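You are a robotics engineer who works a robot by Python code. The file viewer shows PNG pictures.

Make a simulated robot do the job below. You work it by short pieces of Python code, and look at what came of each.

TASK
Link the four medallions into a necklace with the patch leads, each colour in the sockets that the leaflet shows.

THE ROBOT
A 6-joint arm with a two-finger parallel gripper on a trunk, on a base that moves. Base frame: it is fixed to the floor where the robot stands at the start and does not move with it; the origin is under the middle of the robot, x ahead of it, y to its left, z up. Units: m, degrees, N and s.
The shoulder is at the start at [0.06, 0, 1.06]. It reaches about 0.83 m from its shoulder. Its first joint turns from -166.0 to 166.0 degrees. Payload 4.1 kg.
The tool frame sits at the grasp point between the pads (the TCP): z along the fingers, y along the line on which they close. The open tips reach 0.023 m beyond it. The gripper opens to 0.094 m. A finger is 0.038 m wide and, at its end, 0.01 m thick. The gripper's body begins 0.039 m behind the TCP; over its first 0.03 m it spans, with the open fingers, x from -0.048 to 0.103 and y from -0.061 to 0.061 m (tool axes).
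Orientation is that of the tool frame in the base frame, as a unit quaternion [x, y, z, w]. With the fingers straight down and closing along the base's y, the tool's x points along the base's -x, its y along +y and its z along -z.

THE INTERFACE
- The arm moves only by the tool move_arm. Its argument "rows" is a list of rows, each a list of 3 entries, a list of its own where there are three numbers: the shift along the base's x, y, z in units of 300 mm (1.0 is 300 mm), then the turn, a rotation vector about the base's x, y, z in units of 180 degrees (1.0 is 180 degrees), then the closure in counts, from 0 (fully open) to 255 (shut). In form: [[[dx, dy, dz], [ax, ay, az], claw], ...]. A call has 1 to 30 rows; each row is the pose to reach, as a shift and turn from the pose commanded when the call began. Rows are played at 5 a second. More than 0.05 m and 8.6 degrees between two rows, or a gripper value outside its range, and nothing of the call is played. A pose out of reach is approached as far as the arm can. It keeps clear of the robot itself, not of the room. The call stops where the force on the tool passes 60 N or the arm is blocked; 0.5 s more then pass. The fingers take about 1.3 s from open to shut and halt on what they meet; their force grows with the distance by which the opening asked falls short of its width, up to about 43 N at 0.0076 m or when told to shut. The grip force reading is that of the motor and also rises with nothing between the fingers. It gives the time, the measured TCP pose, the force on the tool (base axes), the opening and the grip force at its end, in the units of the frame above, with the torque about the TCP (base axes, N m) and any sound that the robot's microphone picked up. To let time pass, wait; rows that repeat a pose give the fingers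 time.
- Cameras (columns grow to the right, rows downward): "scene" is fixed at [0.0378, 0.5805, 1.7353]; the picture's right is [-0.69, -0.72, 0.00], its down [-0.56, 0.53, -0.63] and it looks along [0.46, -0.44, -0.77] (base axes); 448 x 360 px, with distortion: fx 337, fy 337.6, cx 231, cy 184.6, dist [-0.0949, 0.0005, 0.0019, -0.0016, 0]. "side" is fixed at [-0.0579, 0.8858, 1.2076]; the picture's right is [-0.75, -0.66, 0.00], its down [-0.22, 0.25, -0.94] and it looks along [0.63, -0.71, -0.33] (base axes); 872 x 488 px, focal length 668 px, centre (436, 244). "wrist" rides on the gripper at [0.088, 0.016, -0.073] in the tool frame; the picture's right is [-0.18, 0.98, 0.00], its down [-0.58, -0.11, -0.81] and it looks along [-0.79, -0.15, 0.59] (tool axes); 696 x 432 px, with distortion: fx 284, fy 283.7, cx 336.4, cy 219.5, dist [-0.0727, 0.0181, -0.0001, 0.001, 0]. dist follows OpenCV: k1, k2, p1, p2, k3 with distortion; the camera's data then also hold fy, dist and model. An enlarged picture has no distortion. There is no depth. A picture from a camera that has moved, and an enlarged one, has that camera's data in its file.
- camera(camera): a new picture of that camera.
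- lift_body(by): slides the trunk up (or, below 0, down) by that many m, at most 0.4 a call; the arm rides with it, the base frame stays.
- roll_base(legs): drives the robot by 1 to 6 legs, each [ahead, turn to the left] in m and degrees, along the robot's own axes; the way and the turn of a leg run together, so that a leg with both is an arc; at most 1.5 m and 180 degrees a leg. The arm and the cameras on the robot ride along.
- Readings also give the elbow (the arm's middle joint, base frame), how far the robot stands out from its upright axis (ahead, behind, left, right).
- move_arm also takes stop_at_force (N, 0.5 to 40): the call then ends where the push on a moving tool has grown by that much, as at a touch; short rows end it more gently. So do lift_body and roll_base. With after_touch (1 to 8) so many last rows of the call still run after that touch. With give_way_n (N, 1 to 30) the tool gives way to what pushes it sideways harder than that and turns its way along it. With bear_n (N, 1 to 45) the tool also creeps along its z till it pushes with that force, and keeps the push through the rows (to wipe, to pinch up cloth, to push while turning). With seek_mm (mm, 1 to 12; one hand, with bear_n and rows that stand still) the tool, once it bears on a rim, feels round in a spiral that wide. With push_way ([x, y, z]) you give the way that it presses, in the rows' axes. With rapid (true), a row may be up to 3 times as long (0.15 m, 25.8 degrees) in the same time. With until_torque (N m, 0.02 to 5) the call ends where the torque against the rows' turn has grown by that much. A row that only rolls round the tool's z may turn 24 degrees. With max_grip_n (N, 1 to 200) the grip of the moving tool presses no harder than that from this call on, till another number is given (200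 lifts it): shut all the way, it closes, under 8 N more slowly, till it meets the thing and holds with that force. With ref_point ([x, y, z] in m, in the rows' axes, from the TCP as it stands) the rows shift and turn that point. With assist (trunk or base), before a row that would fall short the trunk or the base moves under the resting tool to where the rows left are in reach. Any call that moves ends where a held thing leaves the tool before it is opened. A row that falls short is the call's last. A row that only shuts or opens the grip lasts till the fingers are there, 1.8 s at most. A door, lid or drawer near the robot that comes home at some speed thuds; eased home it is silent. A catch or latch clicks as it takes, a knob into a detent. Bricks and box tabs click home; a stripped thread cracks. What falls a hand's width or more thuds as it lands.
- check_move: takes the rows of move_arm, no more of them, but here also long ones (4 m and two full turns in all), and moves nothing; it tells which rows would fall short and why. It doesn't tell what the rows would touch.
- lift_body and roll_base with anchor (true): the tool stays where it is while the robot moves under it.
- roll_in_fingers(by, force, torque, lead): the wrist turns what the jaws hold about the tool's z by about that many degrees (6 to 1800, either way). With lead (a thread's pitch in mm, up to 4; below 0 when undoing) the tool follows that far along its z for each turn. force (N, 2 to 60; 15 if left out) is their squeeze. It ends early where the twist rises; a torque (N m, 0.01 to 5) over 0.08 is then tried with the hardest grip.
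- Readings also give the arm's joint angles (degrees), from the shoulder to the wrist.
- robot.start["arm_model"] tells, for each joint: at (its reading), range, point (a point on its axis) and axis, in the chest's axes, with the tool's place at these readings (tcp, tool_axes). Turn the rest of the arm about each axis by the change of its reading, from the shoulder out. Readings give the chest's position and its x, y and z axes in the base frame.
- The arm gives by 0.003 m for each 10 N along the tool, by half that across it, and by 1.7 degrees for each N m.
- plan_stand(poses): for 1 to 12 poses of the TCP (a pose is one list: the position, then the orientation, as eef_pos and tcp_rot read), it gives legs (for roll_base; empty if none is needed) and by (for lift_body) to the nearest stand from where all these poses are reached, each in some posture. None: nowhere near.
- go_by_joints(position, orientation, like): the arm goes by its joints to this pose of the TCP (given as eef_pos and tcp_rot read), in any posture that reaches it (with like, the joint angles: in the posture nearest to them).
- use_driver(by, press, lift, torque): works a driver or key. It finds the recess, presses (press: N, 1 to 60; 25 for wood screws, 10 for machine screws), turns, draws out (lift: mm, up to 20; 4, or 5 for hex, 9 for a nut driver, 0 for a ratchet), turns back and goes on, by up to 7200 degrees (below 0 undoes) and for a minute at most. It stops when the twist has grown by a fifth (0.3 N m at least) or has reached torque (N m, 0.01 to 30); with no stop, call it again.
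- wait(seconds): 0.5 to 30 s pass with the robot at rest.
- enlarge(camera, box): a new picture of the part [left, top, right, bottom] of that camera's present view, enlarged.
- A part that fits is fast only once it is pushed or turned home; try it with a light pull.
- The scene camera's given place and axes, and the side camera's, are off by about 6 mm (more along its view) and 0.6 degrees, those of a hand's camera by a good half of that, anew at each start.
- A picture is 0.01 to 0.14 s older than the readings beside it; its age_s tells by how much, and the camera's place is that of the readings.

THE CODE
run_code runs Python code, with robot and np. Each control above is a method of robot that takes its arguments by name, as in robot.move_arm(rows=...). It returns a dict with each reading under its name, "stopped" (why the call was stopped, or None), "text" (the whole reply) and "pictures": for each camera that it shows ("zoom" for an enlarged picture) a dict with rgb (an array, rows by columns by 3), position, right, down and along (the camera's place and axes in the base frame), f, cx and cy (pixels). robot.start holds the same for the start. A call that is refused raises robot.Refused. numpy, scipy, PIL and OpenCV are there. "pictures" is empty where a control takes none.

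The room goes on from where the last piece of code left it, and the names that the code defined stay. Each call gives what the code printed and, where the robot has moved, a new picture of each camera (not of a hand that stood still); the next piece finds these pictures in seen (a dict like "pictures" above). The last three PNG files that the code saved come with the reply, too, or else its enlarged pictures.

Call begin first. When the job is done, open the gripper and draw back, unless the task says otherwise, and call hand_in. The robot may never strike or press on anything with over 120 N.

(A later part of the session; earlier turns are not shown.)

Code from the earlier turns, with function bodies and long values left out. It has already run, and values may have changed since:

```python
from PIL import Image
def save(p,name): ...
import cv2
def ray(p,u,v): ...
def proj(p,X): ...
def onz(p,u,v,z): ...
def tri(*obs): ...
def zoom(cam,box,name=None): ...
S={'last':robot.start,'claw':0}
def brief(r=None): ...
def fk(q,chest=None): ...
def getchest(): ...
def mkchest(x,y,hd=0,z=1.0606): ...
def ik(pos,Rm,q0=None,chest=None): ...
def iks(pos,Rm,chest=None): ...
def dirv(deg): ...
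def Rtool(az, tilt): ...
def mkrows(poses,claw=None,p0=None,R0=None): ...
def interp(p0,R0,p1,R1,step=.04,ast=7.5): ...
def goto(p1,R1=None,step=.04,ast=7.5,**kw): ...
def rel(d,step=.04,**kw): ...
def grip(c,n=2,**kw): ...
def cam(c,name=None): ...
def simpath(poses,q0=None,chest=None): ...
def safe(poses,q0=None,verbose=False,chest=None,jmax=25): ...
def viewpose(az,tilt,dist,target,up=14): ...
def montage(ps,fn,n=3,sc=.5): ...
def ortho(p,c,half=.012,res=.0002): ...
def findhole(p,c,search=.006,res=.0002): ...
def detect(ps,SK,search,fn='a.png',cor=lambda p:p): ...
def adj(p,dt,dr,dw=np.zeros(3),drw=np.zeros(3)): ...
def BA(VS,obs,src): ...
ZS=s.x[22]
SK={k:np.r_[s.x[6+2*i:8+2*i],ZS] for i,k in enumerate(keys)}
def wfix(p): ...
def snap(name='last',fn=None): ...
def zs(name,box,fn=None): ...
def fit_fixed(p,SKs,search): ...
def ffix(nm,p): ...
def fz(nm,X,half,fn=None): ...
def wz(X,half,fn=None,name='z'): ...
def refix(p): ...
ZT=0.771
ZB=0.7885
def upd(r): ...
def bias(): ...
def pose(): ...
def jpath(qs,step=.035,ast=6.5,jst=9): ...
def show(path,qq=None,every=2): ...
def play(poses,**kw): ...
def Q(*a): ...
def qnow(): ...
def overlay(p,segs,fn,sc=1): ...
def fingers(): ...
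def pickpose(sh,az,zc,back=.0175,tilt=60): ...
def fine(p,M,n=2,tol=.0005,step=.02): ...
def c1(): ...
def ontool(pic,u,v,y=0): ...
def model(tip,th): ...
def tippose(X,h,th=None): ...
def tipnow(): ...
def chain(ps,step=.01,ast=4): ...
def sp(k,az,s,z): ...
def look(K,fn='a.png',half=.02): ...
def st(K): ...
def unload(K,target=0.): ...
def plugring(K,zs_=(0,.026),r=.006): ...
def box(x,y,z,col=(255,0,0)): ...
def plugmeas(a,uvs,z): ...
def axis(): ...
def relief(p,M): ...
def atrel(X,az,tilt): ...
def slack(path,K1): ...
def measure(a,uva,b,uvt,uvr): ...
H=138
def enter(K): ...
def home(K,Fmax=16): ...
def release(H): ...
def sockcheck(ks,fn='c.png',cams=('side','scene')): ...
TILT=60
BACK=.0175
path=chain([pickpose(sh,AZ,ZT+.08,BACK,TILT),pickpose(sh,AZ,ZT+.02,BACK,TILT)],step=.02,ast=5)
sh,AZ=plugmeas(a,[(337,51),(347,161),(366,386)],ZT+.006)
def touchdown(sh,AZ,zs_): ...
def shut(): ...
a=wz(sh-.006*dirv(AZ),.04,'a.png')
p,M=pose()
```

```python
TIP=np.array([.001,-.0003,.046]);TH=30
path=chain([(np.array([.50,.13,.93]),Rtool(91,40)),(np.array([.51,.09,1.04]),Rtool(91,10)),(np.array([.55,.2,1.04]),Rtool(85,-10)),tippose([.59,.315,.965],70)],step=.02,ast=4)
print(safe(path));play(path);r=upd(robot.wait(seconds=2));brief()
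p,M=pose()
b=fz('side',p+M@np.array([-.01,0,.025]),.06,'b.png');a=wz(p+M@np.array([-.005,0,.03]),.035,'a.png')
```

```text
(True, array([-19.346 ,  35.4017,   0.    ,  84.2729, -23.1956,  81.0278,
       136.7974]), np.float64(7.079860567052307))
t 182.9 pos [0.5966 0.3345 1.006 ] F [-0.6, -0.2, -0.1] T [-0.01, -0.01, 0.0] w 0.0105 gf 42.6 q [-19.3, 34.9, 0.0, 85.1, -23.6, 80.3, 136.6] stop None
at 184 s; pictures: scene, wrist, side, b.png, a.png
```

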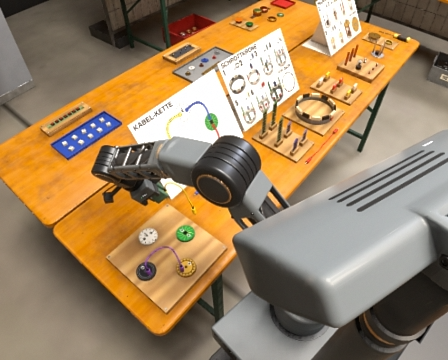

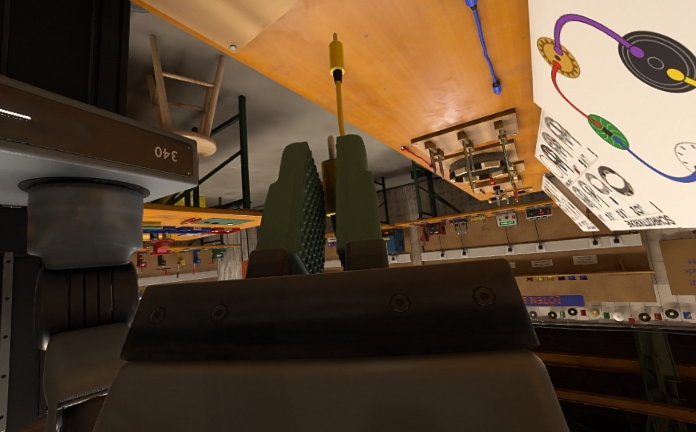

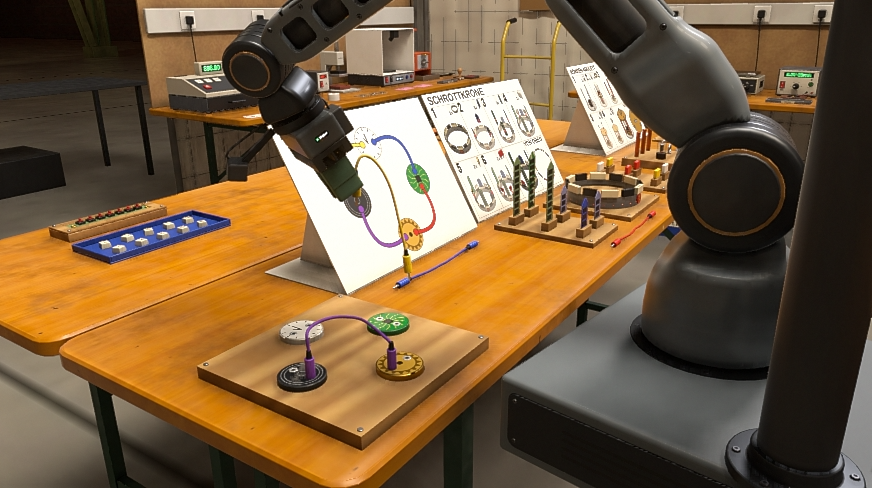

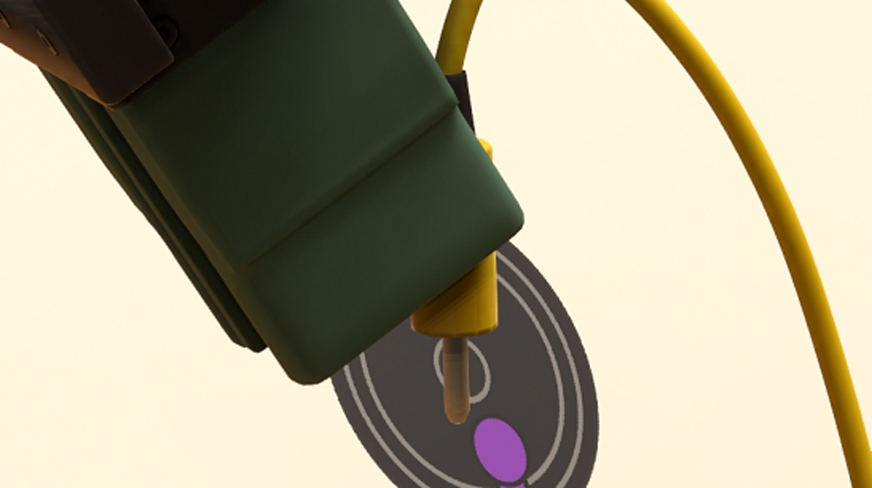

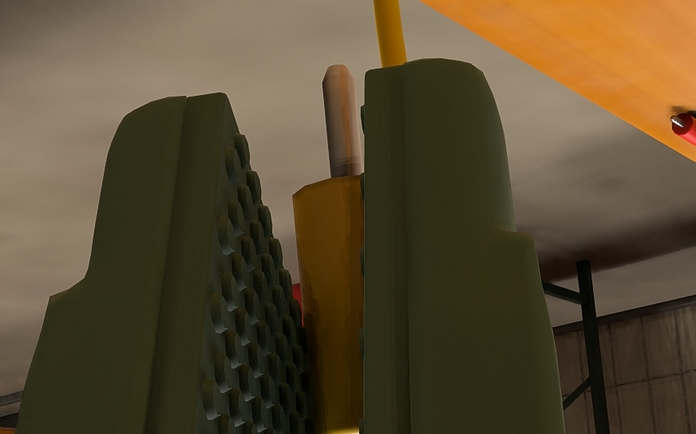

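```python
tp,th=measure(a,(337,67),b,(457,422),(451,74))
TIP=tp.copy();TH=30
start=sp('Ky',-66,.145,ZB+.15)
path=chain([tippose(start,114)],step=.012,ast=3)
print(safe(path));play(path);r=upd(robot.wait(seconds=3));brief()
b=fz('side',np.array([.62,.29,.82]),.1,'b.png');a=snap()
```

```text
tip [ 1.6263  0.0783 46.6501] [0.0, 0.0] theta 31.680354255813345 len 0.049280176230687325
(True, array([-23.3373,  28.9502,   0.    ,  99.9048, -36.7838,  56.5752,
       111.105 ]), np.float64(1.8096197335840714))
t 191.5 pos [0.6031 0.3529 0.9792] F [-0.6, -0.4, -0.6] T [0.01, 0.01, -0.01] w 0.0104 gf 43.5 q [-23.3, 29.3, 0.0, 99.4, -36.6, 56.9, 111.3] stop None
at 191 s; pictures: scene, wrist, side, b.png
```

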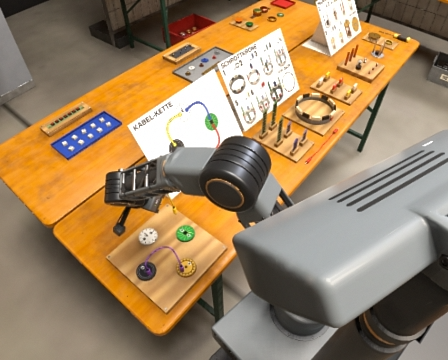

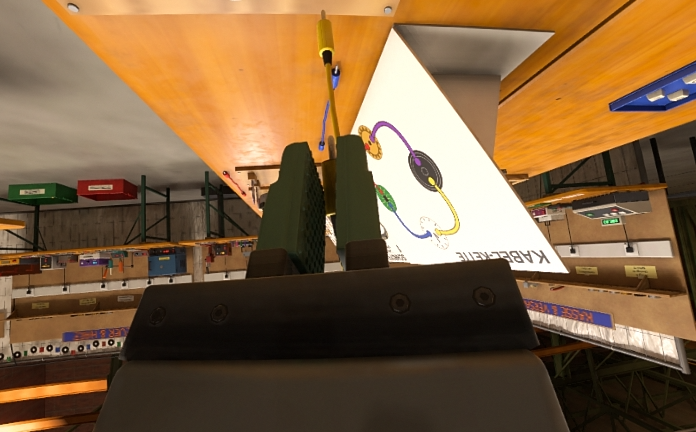

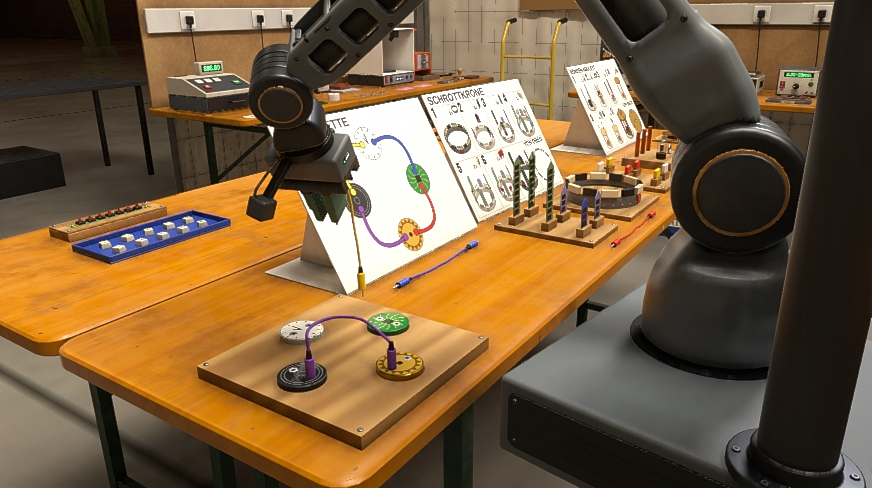

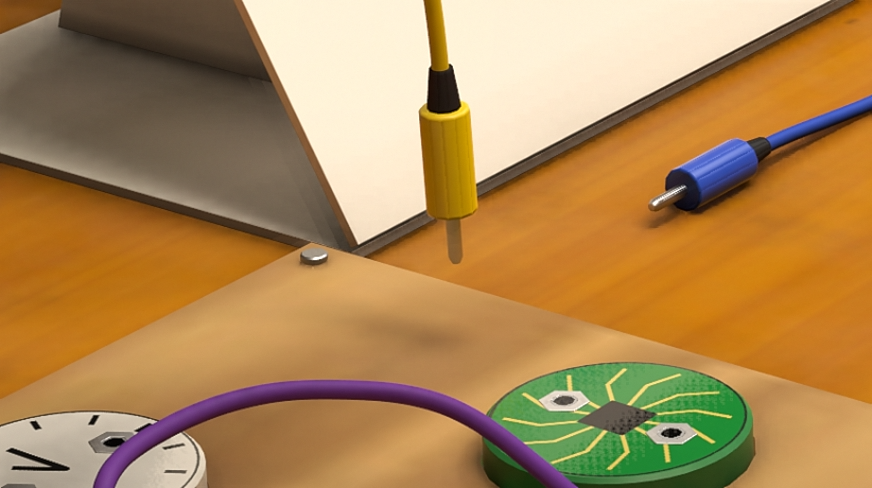

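```python
ft=tri((a,323,10),(b,456,263));print(ft,ft[0]-tipnow(),np.degrees(np.arctan2(*(ft[0]-SK['Ky'])[[1,0]])))
TH=31;K='Ky';H=65
path=chain([tippose(sp('Ky',az,s,ZB+z),h) for az,s,z,h in[(-66,.143,.124,114),(-67,.11,.103,112),(-68,.06,.075,95),(-68,.02,.055,72),(-68,0,.035,65)]],step=.008,ast=3)
print(safe(path));play(path,stop_at_force=6);r=upd(robot.wait(seconds=1));brief()
b=fz('side',np.array([.58,.38,.81]),.16,'b.png')
```

```text
(array([0.6304, 0.2754, 0.8079]), [0.0002, 0.0002]) [ 0.0183 -0.057  -0.1308] -67.4678225021875
(True, array([-34.7106,  56.4234,   0.    ,  73.1924, -15.5914,  78.139 ,
       156.2715]), np.float64(2.0082320905974314))
t 201.0 pos [0.5618 0.4834 0.8639] F [0.3, 0.1, 0.7] T [-0.01, -0.01, 0.01] w 0.0105 gf 42.3 q [-34.5, 56.5, 0.0, 73.2, -15.5, 78.3, 156.5] stop None
at 201 s; pictures: scene, wrist, side, b.png
```

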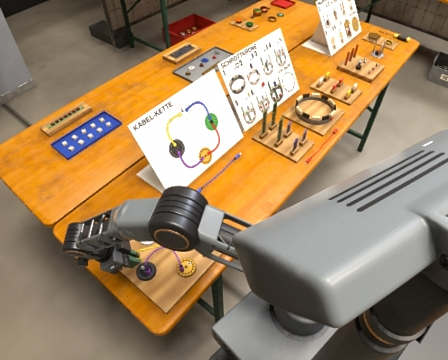

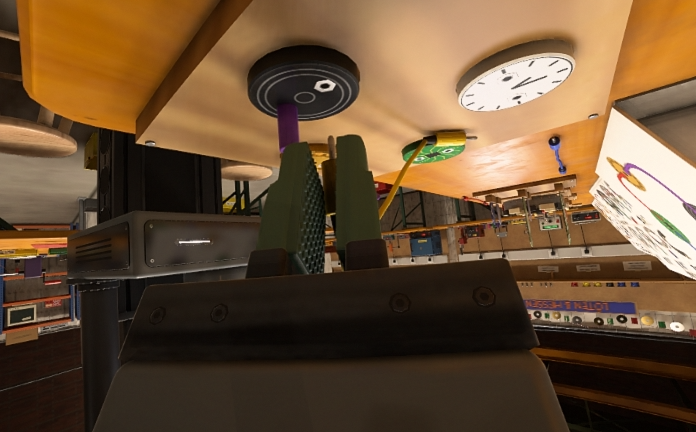

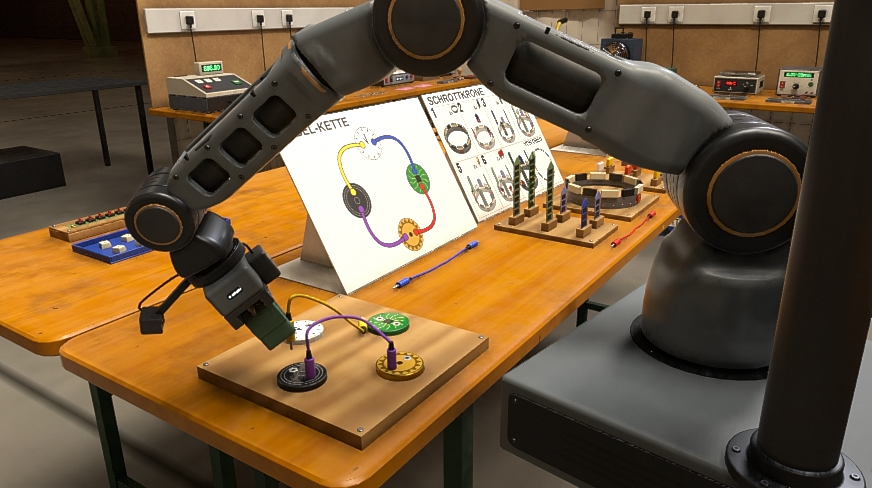

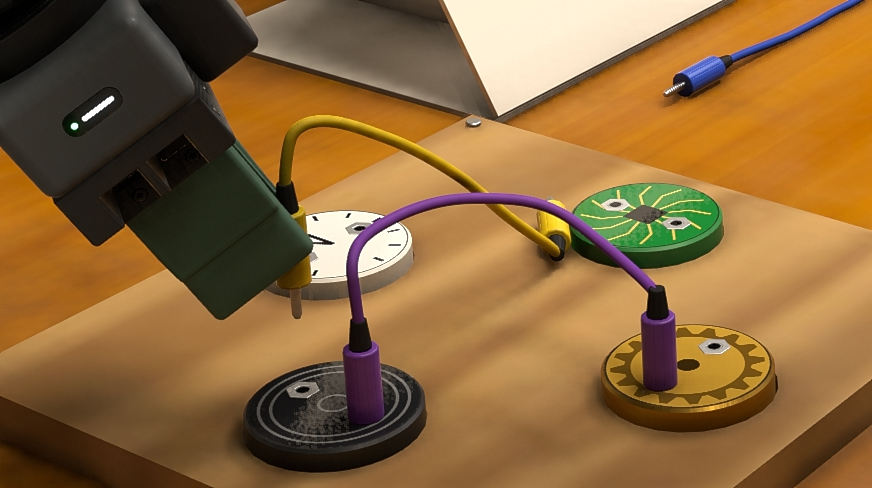

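```python
path=chain([tippose(sp('Ky',az,s,ZB+z),h) for az,s,z,h in[(-68,.02,.065,72),(-68,.06,.12,95),(-66,.11,.15,110),(-63,.145,.15,114)]],step=.008,ast=3)
print(safe(path));play(path,stop_at_force=6);r=upd(robot.wait(seconds=3));brief()
b=fz('side',np.array([.62,.29,.82]),.1,'b.png');a=snap()
```

```text
(True, array([-23.7747,  30.2971,   0.    ,  98.074 , -37.6072,  57.5321,
       111.6842]), np.float64(2.0613638965830035))
t 212.3 pos [0.609  0.3561 0.9797] F [-0.3, 0.0, -0.6] T [0.02, 0.0, 0.04] w 0.0104 gf 42.6 q [-23.8, 30.6, 0.0, 97.7, -37.5, 57.7, 111.6] stop None
at 212 s; pictures: scene, wrist, side, b.png
```

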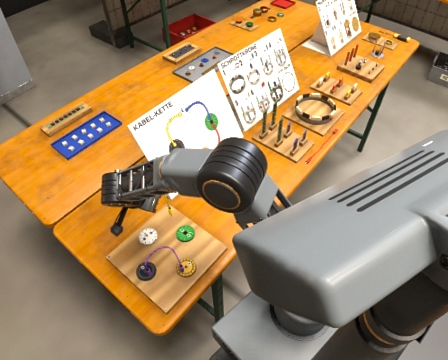

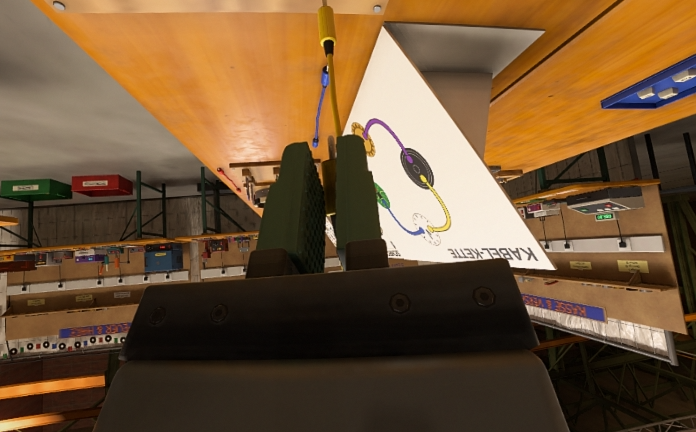

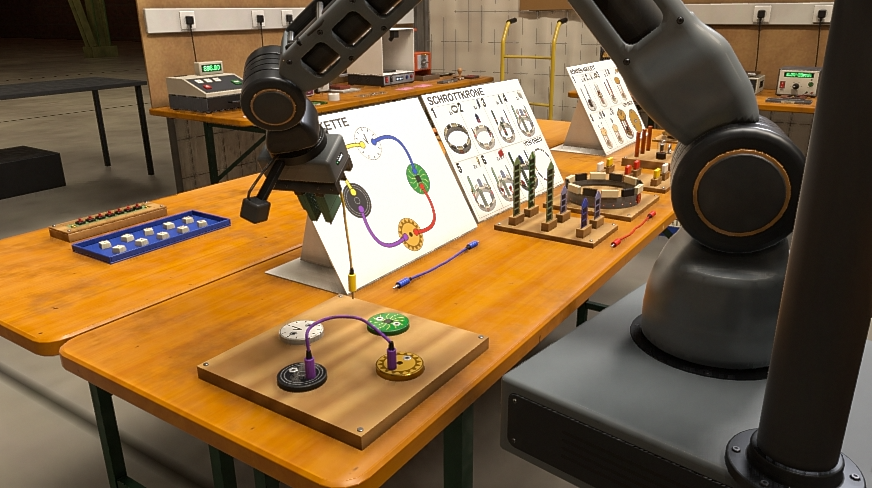

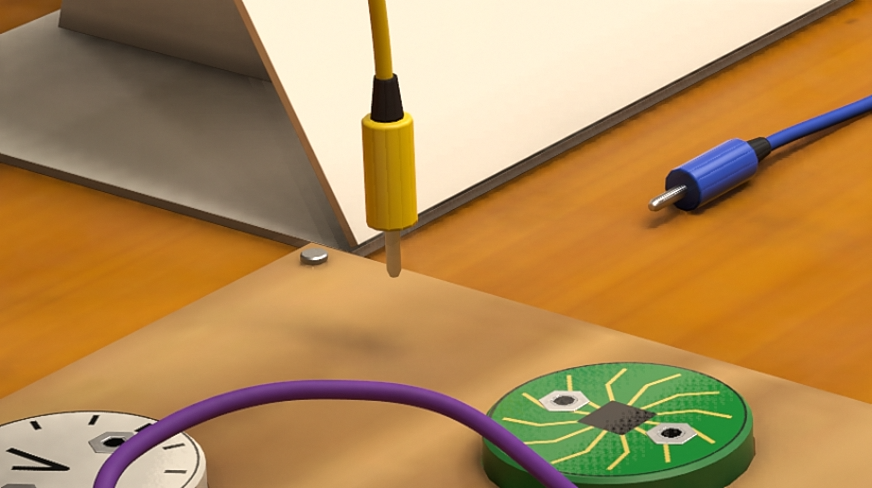

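```python
ims=[]
for s,z in[(.145,.128),(.12,.118),(.09,.10),(.06,.08),(.03,.058),(0,.035)]:
    r=play(chain([tippose(sp('Ky',-64,s,ZB+z),114)],step=.005,ast=3),stop_at_force=6)
    ims.append(fz('side',np.array([.60,.34,.82]),.12))
    if r['stopped']:break
montage(ims,'a.png',3,.5);brief();a=snap()
```

```text
t 224.2 pos [0.5437 0.4832 0.8634] F [0.6, -0.1, 0.1] T [-0.01, 0.02, 0.04] w 0.0105 gf 43.5 q [-41.0, 45.4, 0.0, 95.4, -37.0, 55.2, 132.3] stop None
at 224 s; pictures: scene, wrist, side, a.png
```

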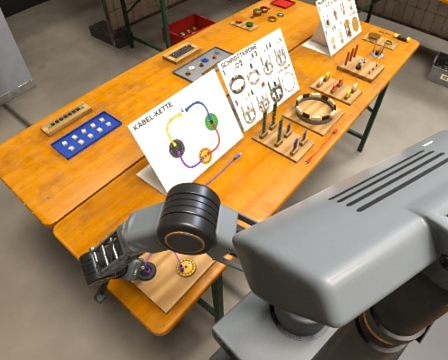

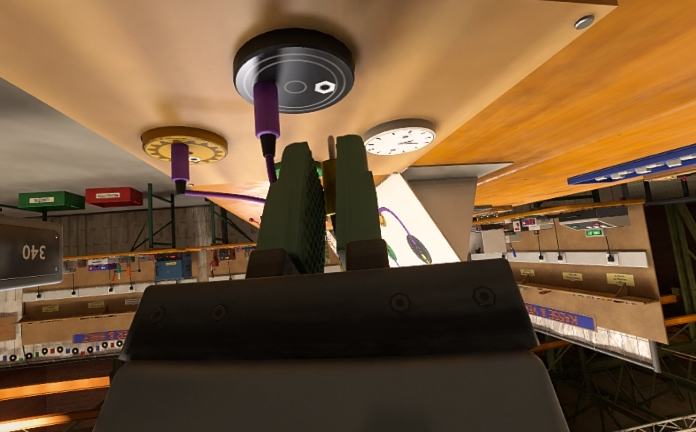

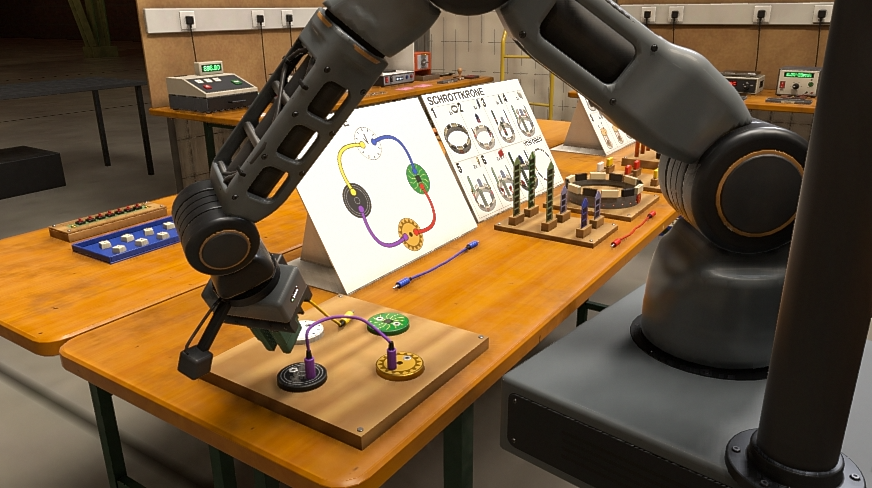

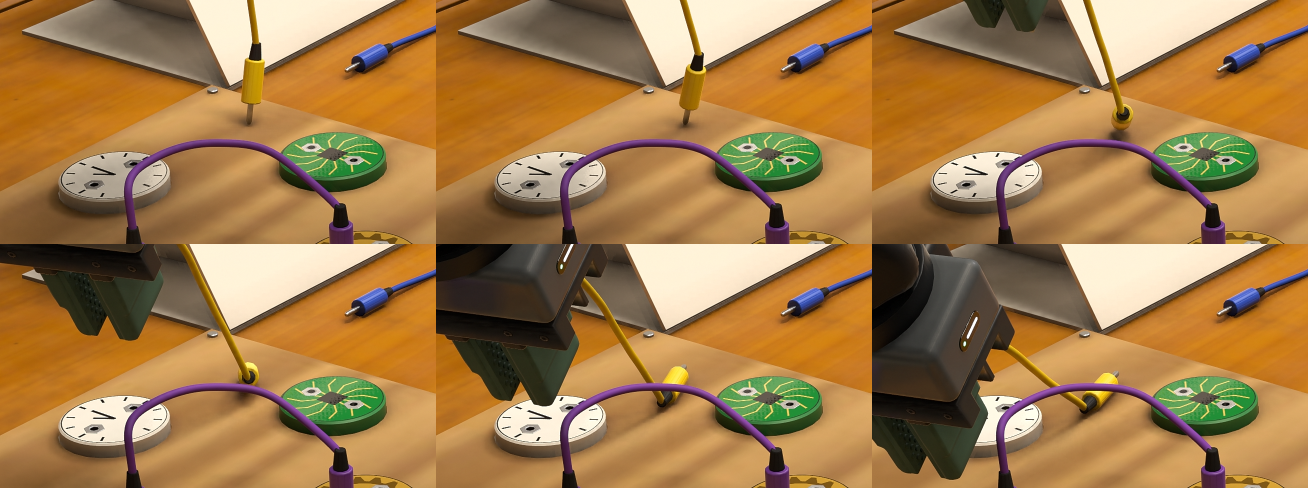

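```python
H=110
fine(*tippose(SK[K]+[0,0,.004],H),n=1,step=.005);upd(robot.wait(seconds=.5));st(K)
a=look(K);b=fz('side',SK[K]+[0,0,.015],.06,'b.png')
```

```text
err mm [ 0.53  0.79 -0.77] deg 0.35
tip-sock mm [-0.25  0.16  3.01] F [0.7, 0.4, 0.2] T [0.03, -0.01, 0.05] w 0.0105 []
at 227 s; pictures: scene, wrist, side, a.png, b.png
```

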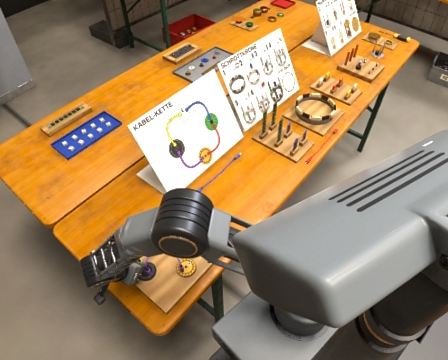

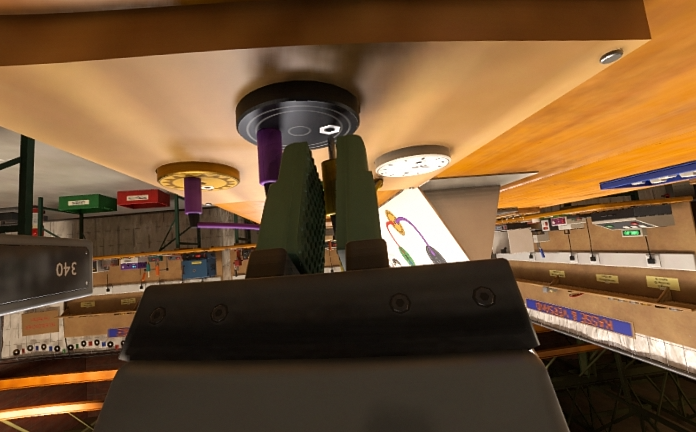

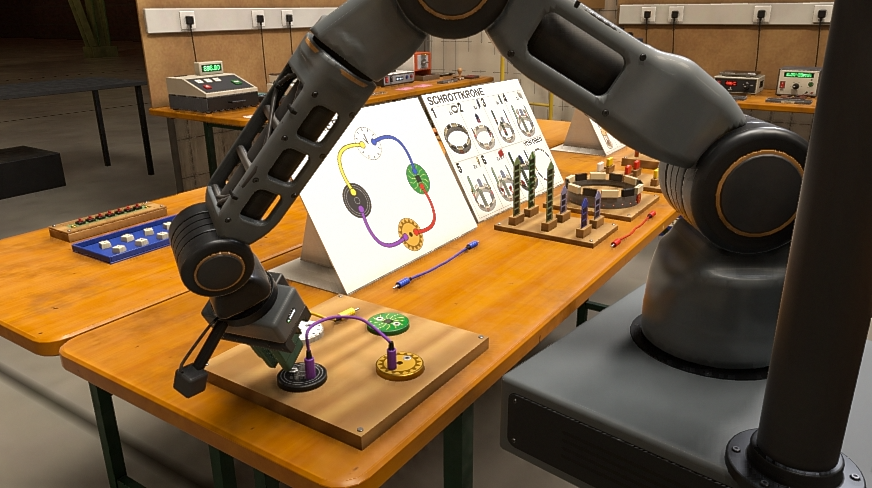

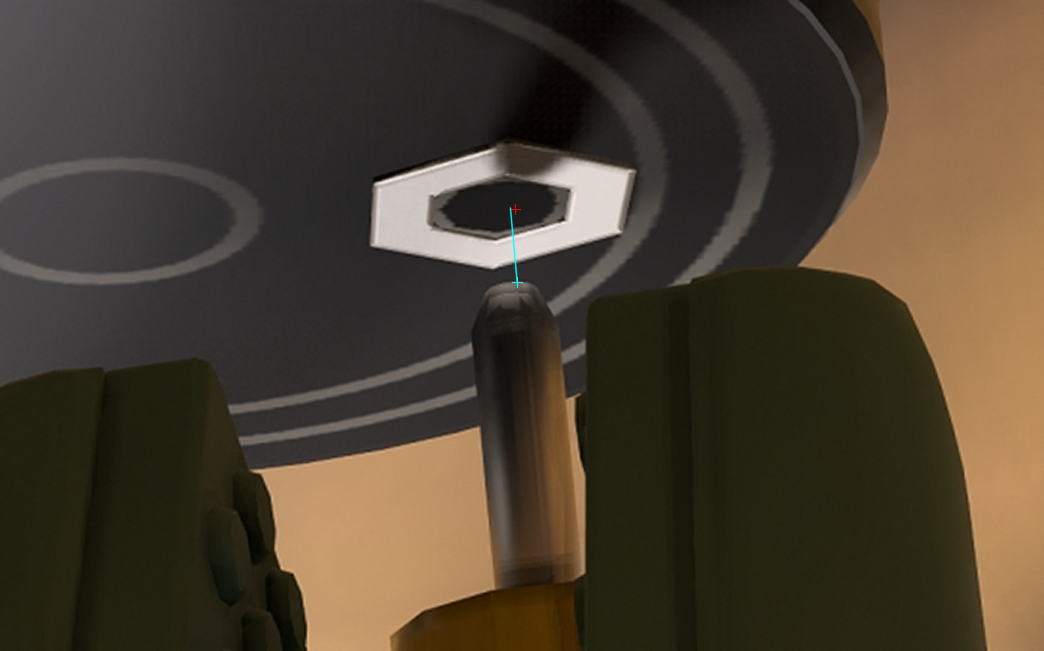

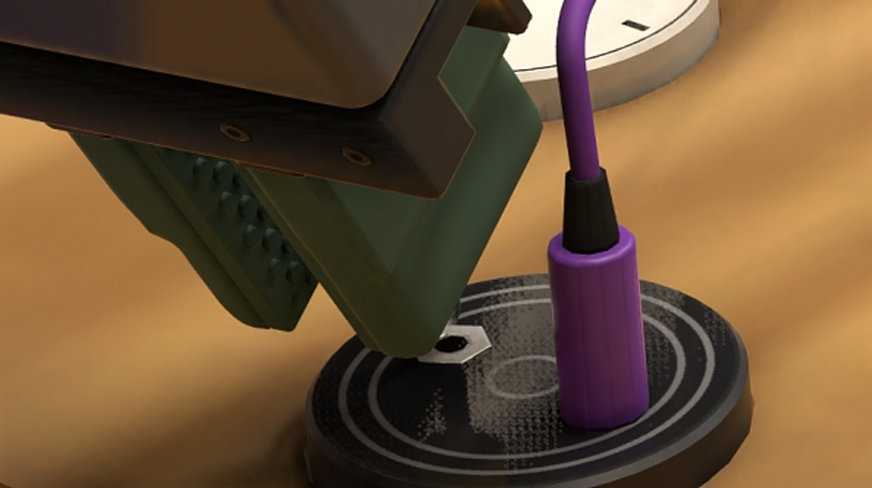

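```python
p,M=pose();rel(-.0002*M[:,1]+[0,0,-.001],step=.001)
r=enter(K)
if tipnow()[2]-ZS<-.0025: home(K,15)
a=look(K);b=fz('side',SK[K]+[0,0,.015],.06,'b.png')
```

```text
tip-sock mm [-0.63 -0.66 -3.32] F [2.8, 0.0, 2.2] T [-0.01, -0.1, 0.02] w 0.0105 []
tip-sock mm [-0.86 -0.56 -5.57] F [2.2, 1.0, 4.1] T [-0.05, -0.12, 0.07] w 0.0105 []
tip-sock mm [-0.51 -0.62 -7.99] F [0.8, 2.6, 3.8] T [-0.02, -0.01, 0.03] w 0.0105 []
tip-sock mm [-0.51 -0.57 -9.23] F [2.0, 0.4, 8.2] T [-0.14, -0.1, 0.01] w 0.0105 []
tip-sock mm [ -0.31  -0.27 -11.35] F [-0.3, 0.5, 11.2] T [-0.14, -0.05, 0.09] w 0.0105 []
tip-sock mm [ -0.62  -0.31 -12.26] F [1.9, -0.1, 11.9] T [-0.17, -0.07, 0.03] w 0.0105 []
tip-sock mm [  1.53   0.65 -12.39] F [1.2, -1.8, 14.7] T [-0.18, -0.05, 0.03] w 0.0105 []
tip-sock mm [  0.77   0.57 -13.3 ] F [-0.6, 0.2, 18.1] T [-0.19, 0.0, 0.0] w 0.0105 []
at 234 s; pictures: scene, wrist, side, a.png, b.png
```

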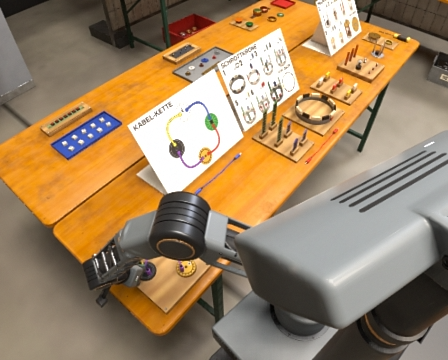

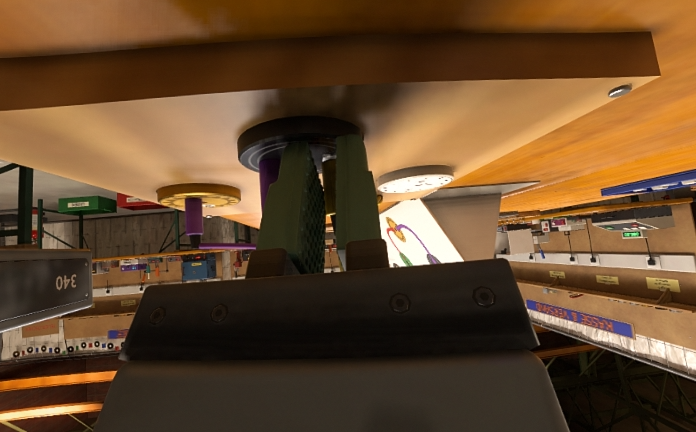

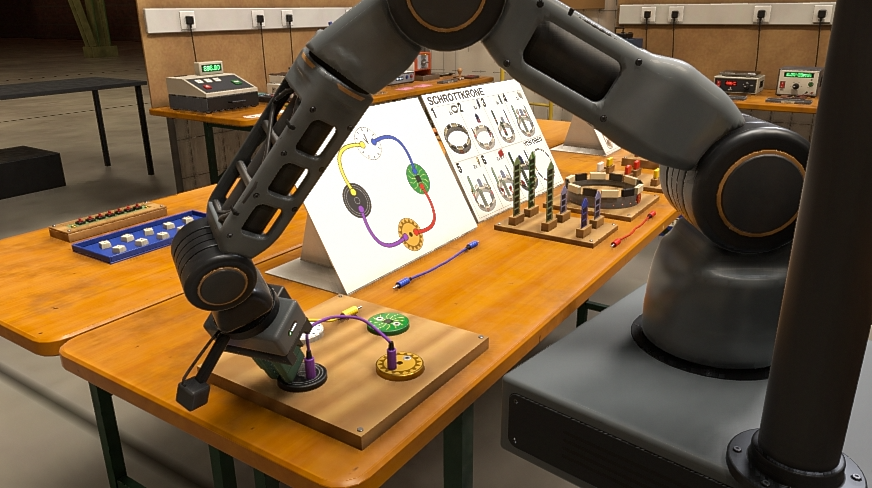

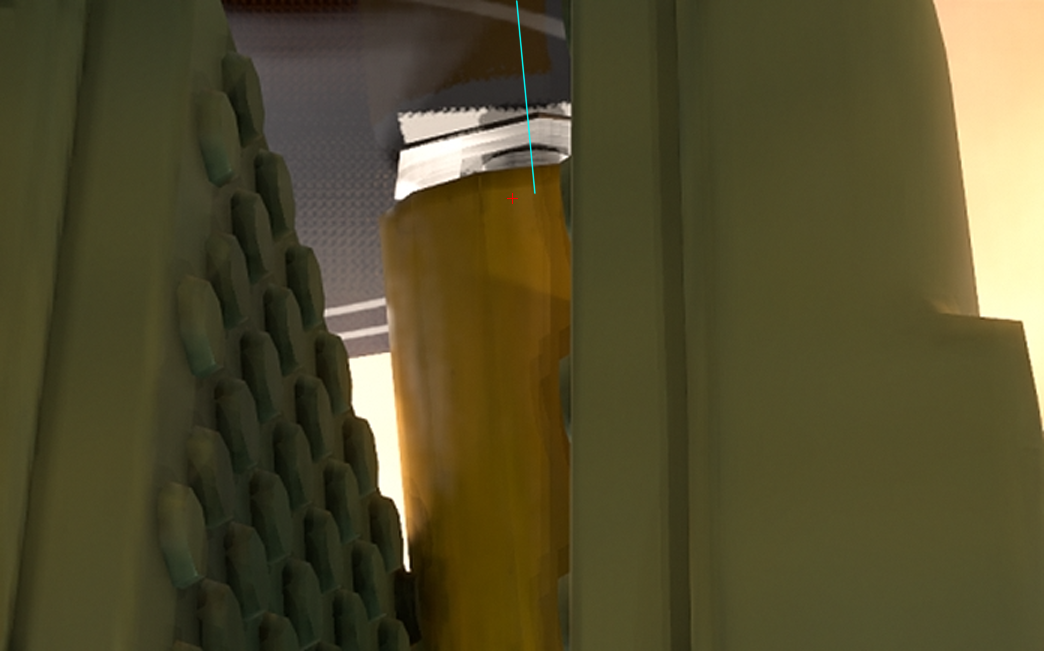

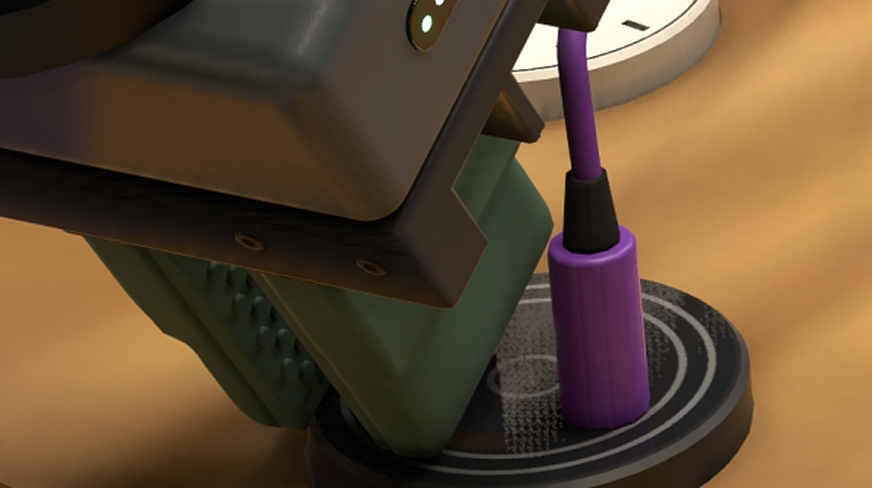

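```python
def relax(K):
    for i in range(6):
        F=S['last']['wrist_force'][2]
        if F<2.0:break
        rel([0,0,float(min(F*.0002,.003))],step=.001);st(K)
relax(K)
ims=[zs('t',[300,125,370,170])]
grip(212,n=2);st(K);ims.append(zs('t',[300,125,370,170]))
z0=tipnow()[2]
rel([0,0,.003],step=.001);upd(robot.wait(seconds=.5));st(K);ims.append(zs('t',[300,125,370,170]))
grip(255,n=3);st(K);ims.append(zs('t',[300,125,370,170]))
montage(ims,'a.png',2,.8)
```

```text
tip-sock mm [  0.88   0.35 -13.14] F [2.3, -0.3, 13.4] T [-0.16, -0.02, 0.04] w 0.0105 []
tip-sock mm [  0.63   0.58 -12.88] F [-1.5, 0.3, 5.0] T [0.0, 0.07, 0.04] w 0.0105 []
tip-sock mm [  1.28   0.16 -13.01] F [-1.1, 0.7, 1.6] T [0.05, 0.02, 0.01] w 0.0105 []
tip-sock mm [ -1.49  -0.95 -12.94] F [-0.6, 0.1, 0.5] T [0.0, 0.01, -0.01] w 0.0154 []
tip-sock mm [ -0.74  -1.41 -10.78] F [-1.1, 1.1, 0.1] T [0.01, -0.01, 0.0] w 0.0154 []
tip-sock mm [ -0.65  -1.22 -11.21] F [0.6, -0.4, 0.4] T [0.0, 0.02, 0.02] w 0.0106 []
at 239 s; pictures: scene, wrist, side, a.png
```

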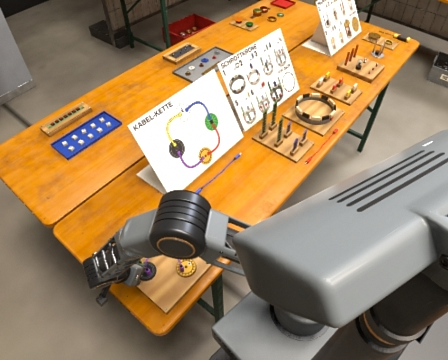

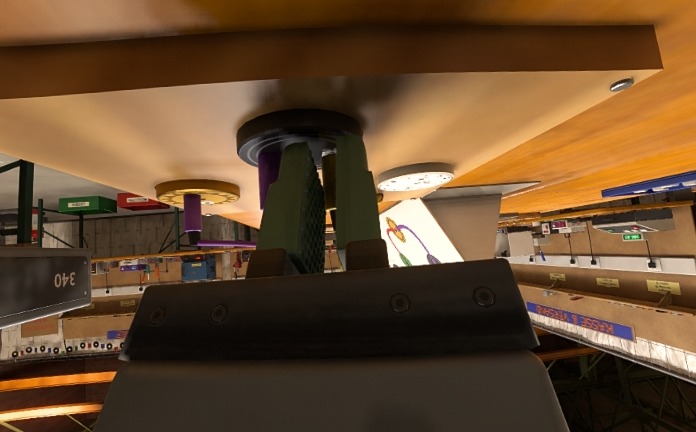

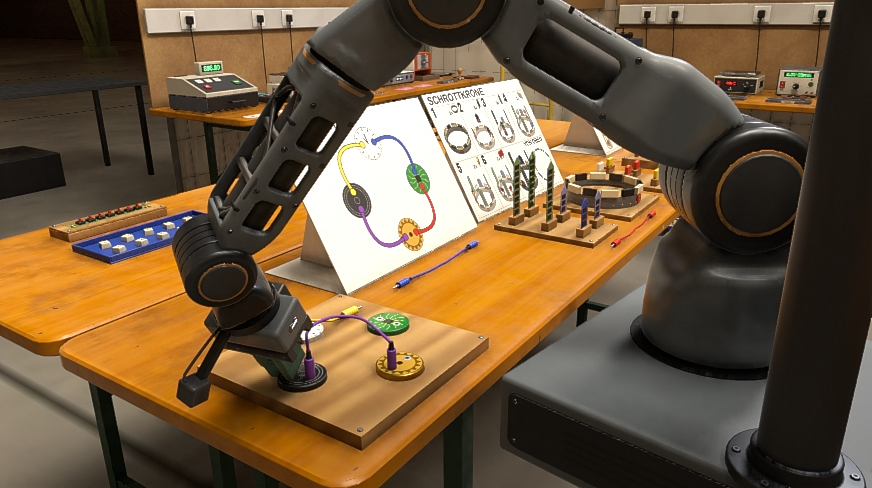

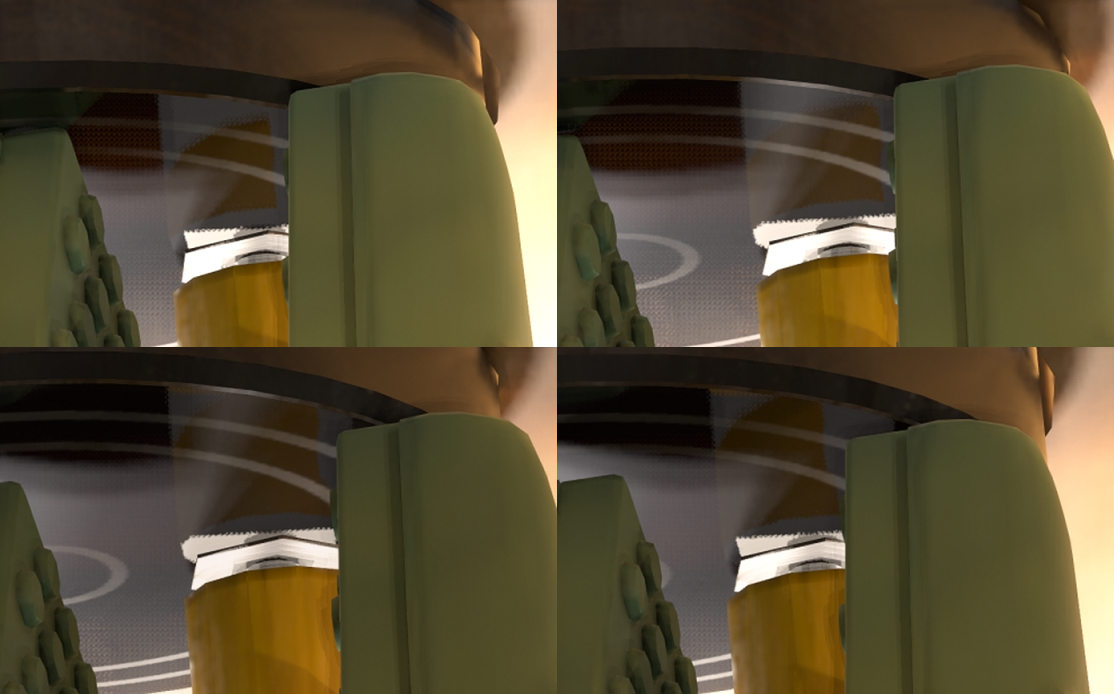

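```python
TIP=TIP+.002*axis();home(K,16)
a=look(K);b=fz('side',SK[K]+[0,0,.015],.06,'b.png')
```

```text
tip-sock mm [ -0.86  -1.6  -12.88] F [0.7, -0.1, 2.3] T [-0.06, -0.01, 0.01] w 0.0106 []
tip-sock mm [ -0.63  -0.54 -12.42] F [-0.3, -0.9, 4.6] T [-0.11, -0.01, -0.03] w 0.0106 []
tip-sock mm [ -0.05  -0.95 -12.16] F [-0.5, -0.9, 8.0] T [-0.23, -0.06, -0.01] w 0.0106 []
tip-sock mm [  0.09  -1.57 -12.93] F [-0.8, -1.0, 9.0] T [-0.23, -0.03, -0.03] w 0.0106 []
tip-sock mm [ -0.15  -1.32 -13.87] F [0.4, -2.6, 11.0] T [-0.24, -0.09, -0.01] w 0.0105 ['heard: snap']
tip-sock mm [ -0.17  -1.35 -14.1 ] F [1.8, -1.5, 12.5] T [-0.23, -0.1, -0.01] w 0.0105 []
tip-sock mm [  1.1   -1.27 -13.62] F [0.4, -1.9, 14.8] T [-0.22, -0.04, 0.01] w 0.0105 []
tip-sock mm [  1.03  -1.15 -13.42] F [-1.5, -3.1, 18.9] T [-0.21, -0.03, 0.0] w 0.0105 []
at 243 s; pictures: scene, wrist, side, a.png, b.png
```

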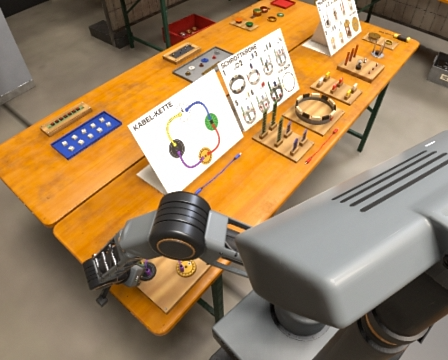

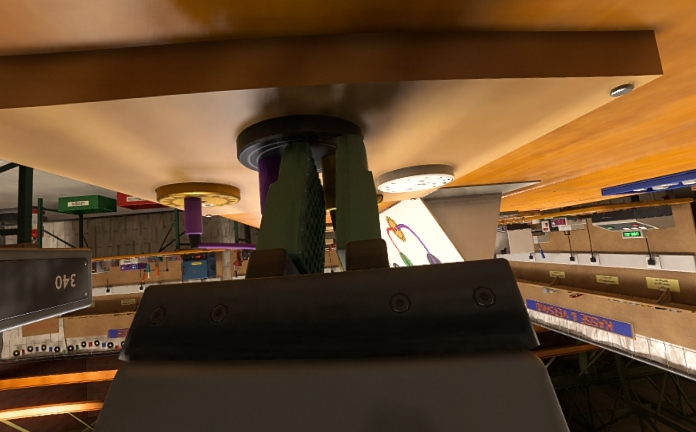

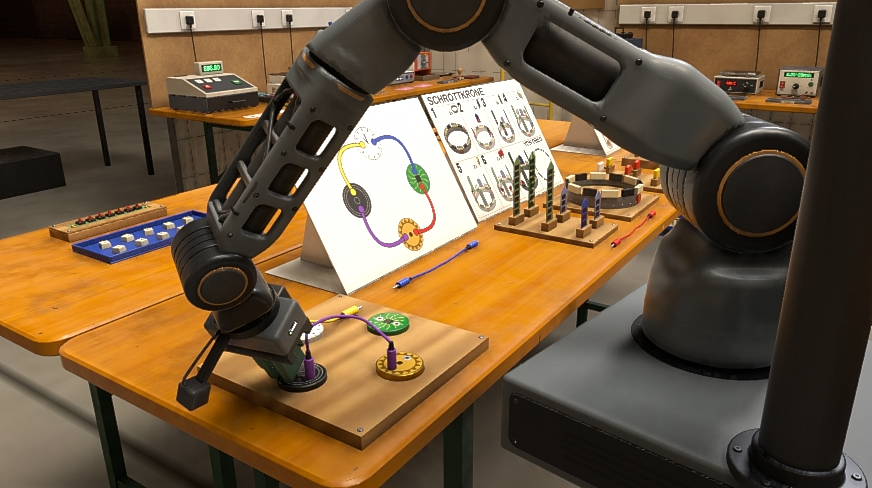

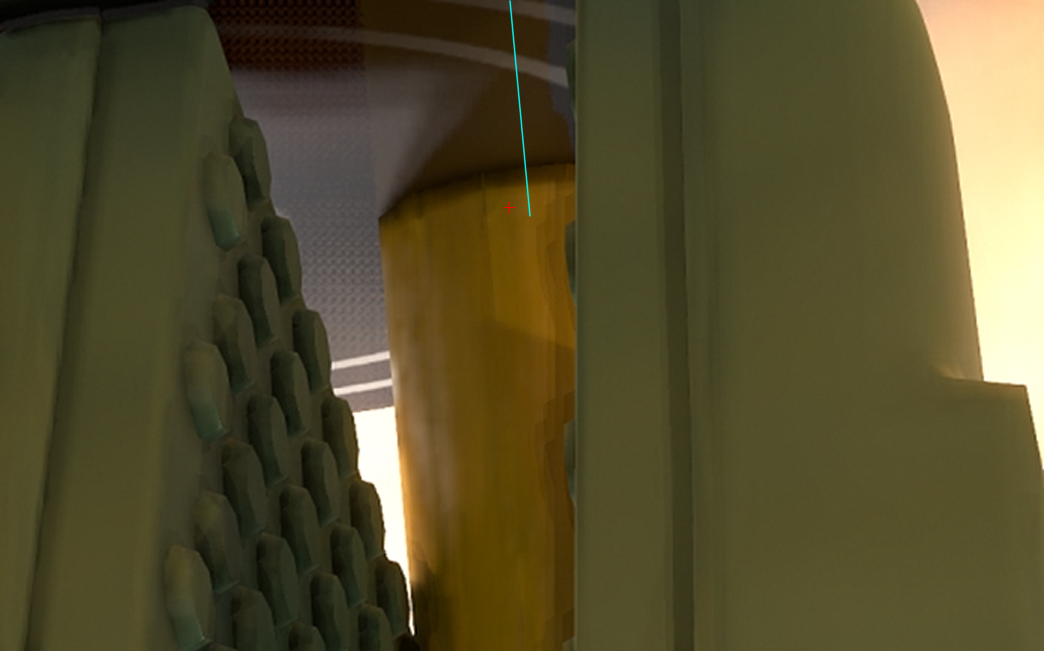

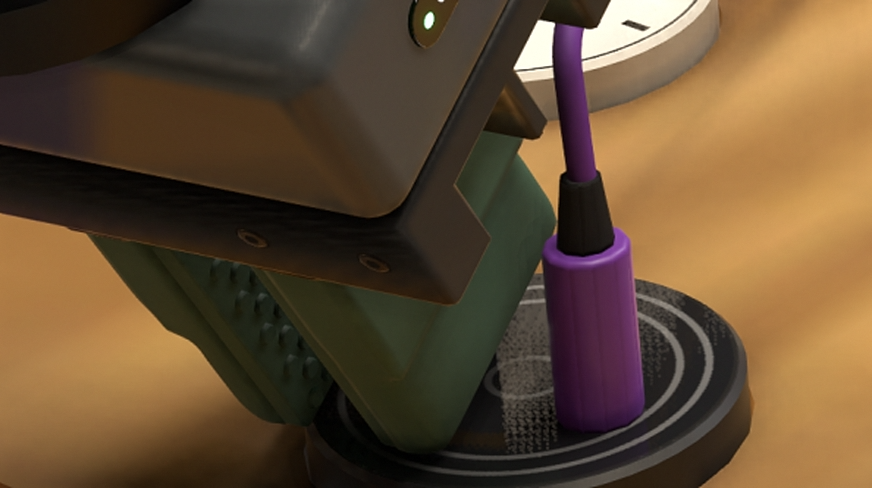

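```python
def release(H,c=208):
    grip(c,n=2)
    rel(.018*dirv(H)+[0,0,.010],step=.005);rel(.03*dirv(H)+[0,0,.09],step=.015);brief()
relax(K);release(H)
path=chain([(np.array([.52,.44,.99]),Rtool(140,0)),(np.array([.53,.30,.99]),Rtool(230,5))],step=.03,ast=6);print(safe(path));play(path);brief()
grip(160)
c=fz('side',np.array([.58,.38,.81]),.16,'c.png');d=fz('scene',np.array([.58,.38,.81]),.2,'b.png')
```

```text
tip-sock mm [  0.83  -0.8  -13.77] F [-1.2, -2.7, 8.9] T [-0.1, -0.04, 0.05] w 0.0105 []
tip-sock mm [  0.29  -0.61 -14.11] F [-1.3, -1.7, 4.6] T [-0.05, -0.07, 0.0] w 0.0105 []
tip-sock mm [  0.25  -1.41 -13.11] F [-0.1, -1.3, 2.5] T [0.01, -0.04, 0.02] w 0.0105 []
tip-sock mm [  0.37  -0.99 -13.34] F [0.0, -2.1, 2.2] T [-0.03, -0.02, 0.01] w 0.0105 []
tip-sock mm [  0.37  -0.99 -13.34] F [0.1, -1.1, 2.0] T [0.0, 0.0, 0.06] w 0.0105 []
tip-sock mm [  0.21  -0.83 -13.55] F [0.0, 0.2, -0.1] T [0.0, 0.02, 0.01] w 0.0105 []
t 250.1 pos [0.5281 0.5292 0.9254] F [-0.2, 0.5, 0.9] T [-0.03, 0.0, -0.03] w 0.0174 gf 0.1 q [-45.7, 41.5, 0.0, 89.3, -30.0, 67.0, 131.7] stop None
(True, array([ -9.1757,  16.6782,   0.    , 112.1813,  -4.0134,  54.9719,
       -38.8559]), np.float64(9.613210213403462))
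t 255.3 pos [0.5305 0.2987 0.9885] F [-0.3, -0.5, 0.1] T [0.0, -0.01, 0.02] w 0.0174 gf 0.1 q [-8.8, 16.7, 0.0, 112.3, -3.9, 54.5, -39.4] stop None
at 256 s; pictures: scene, wrist, side, c.png, b.png
```

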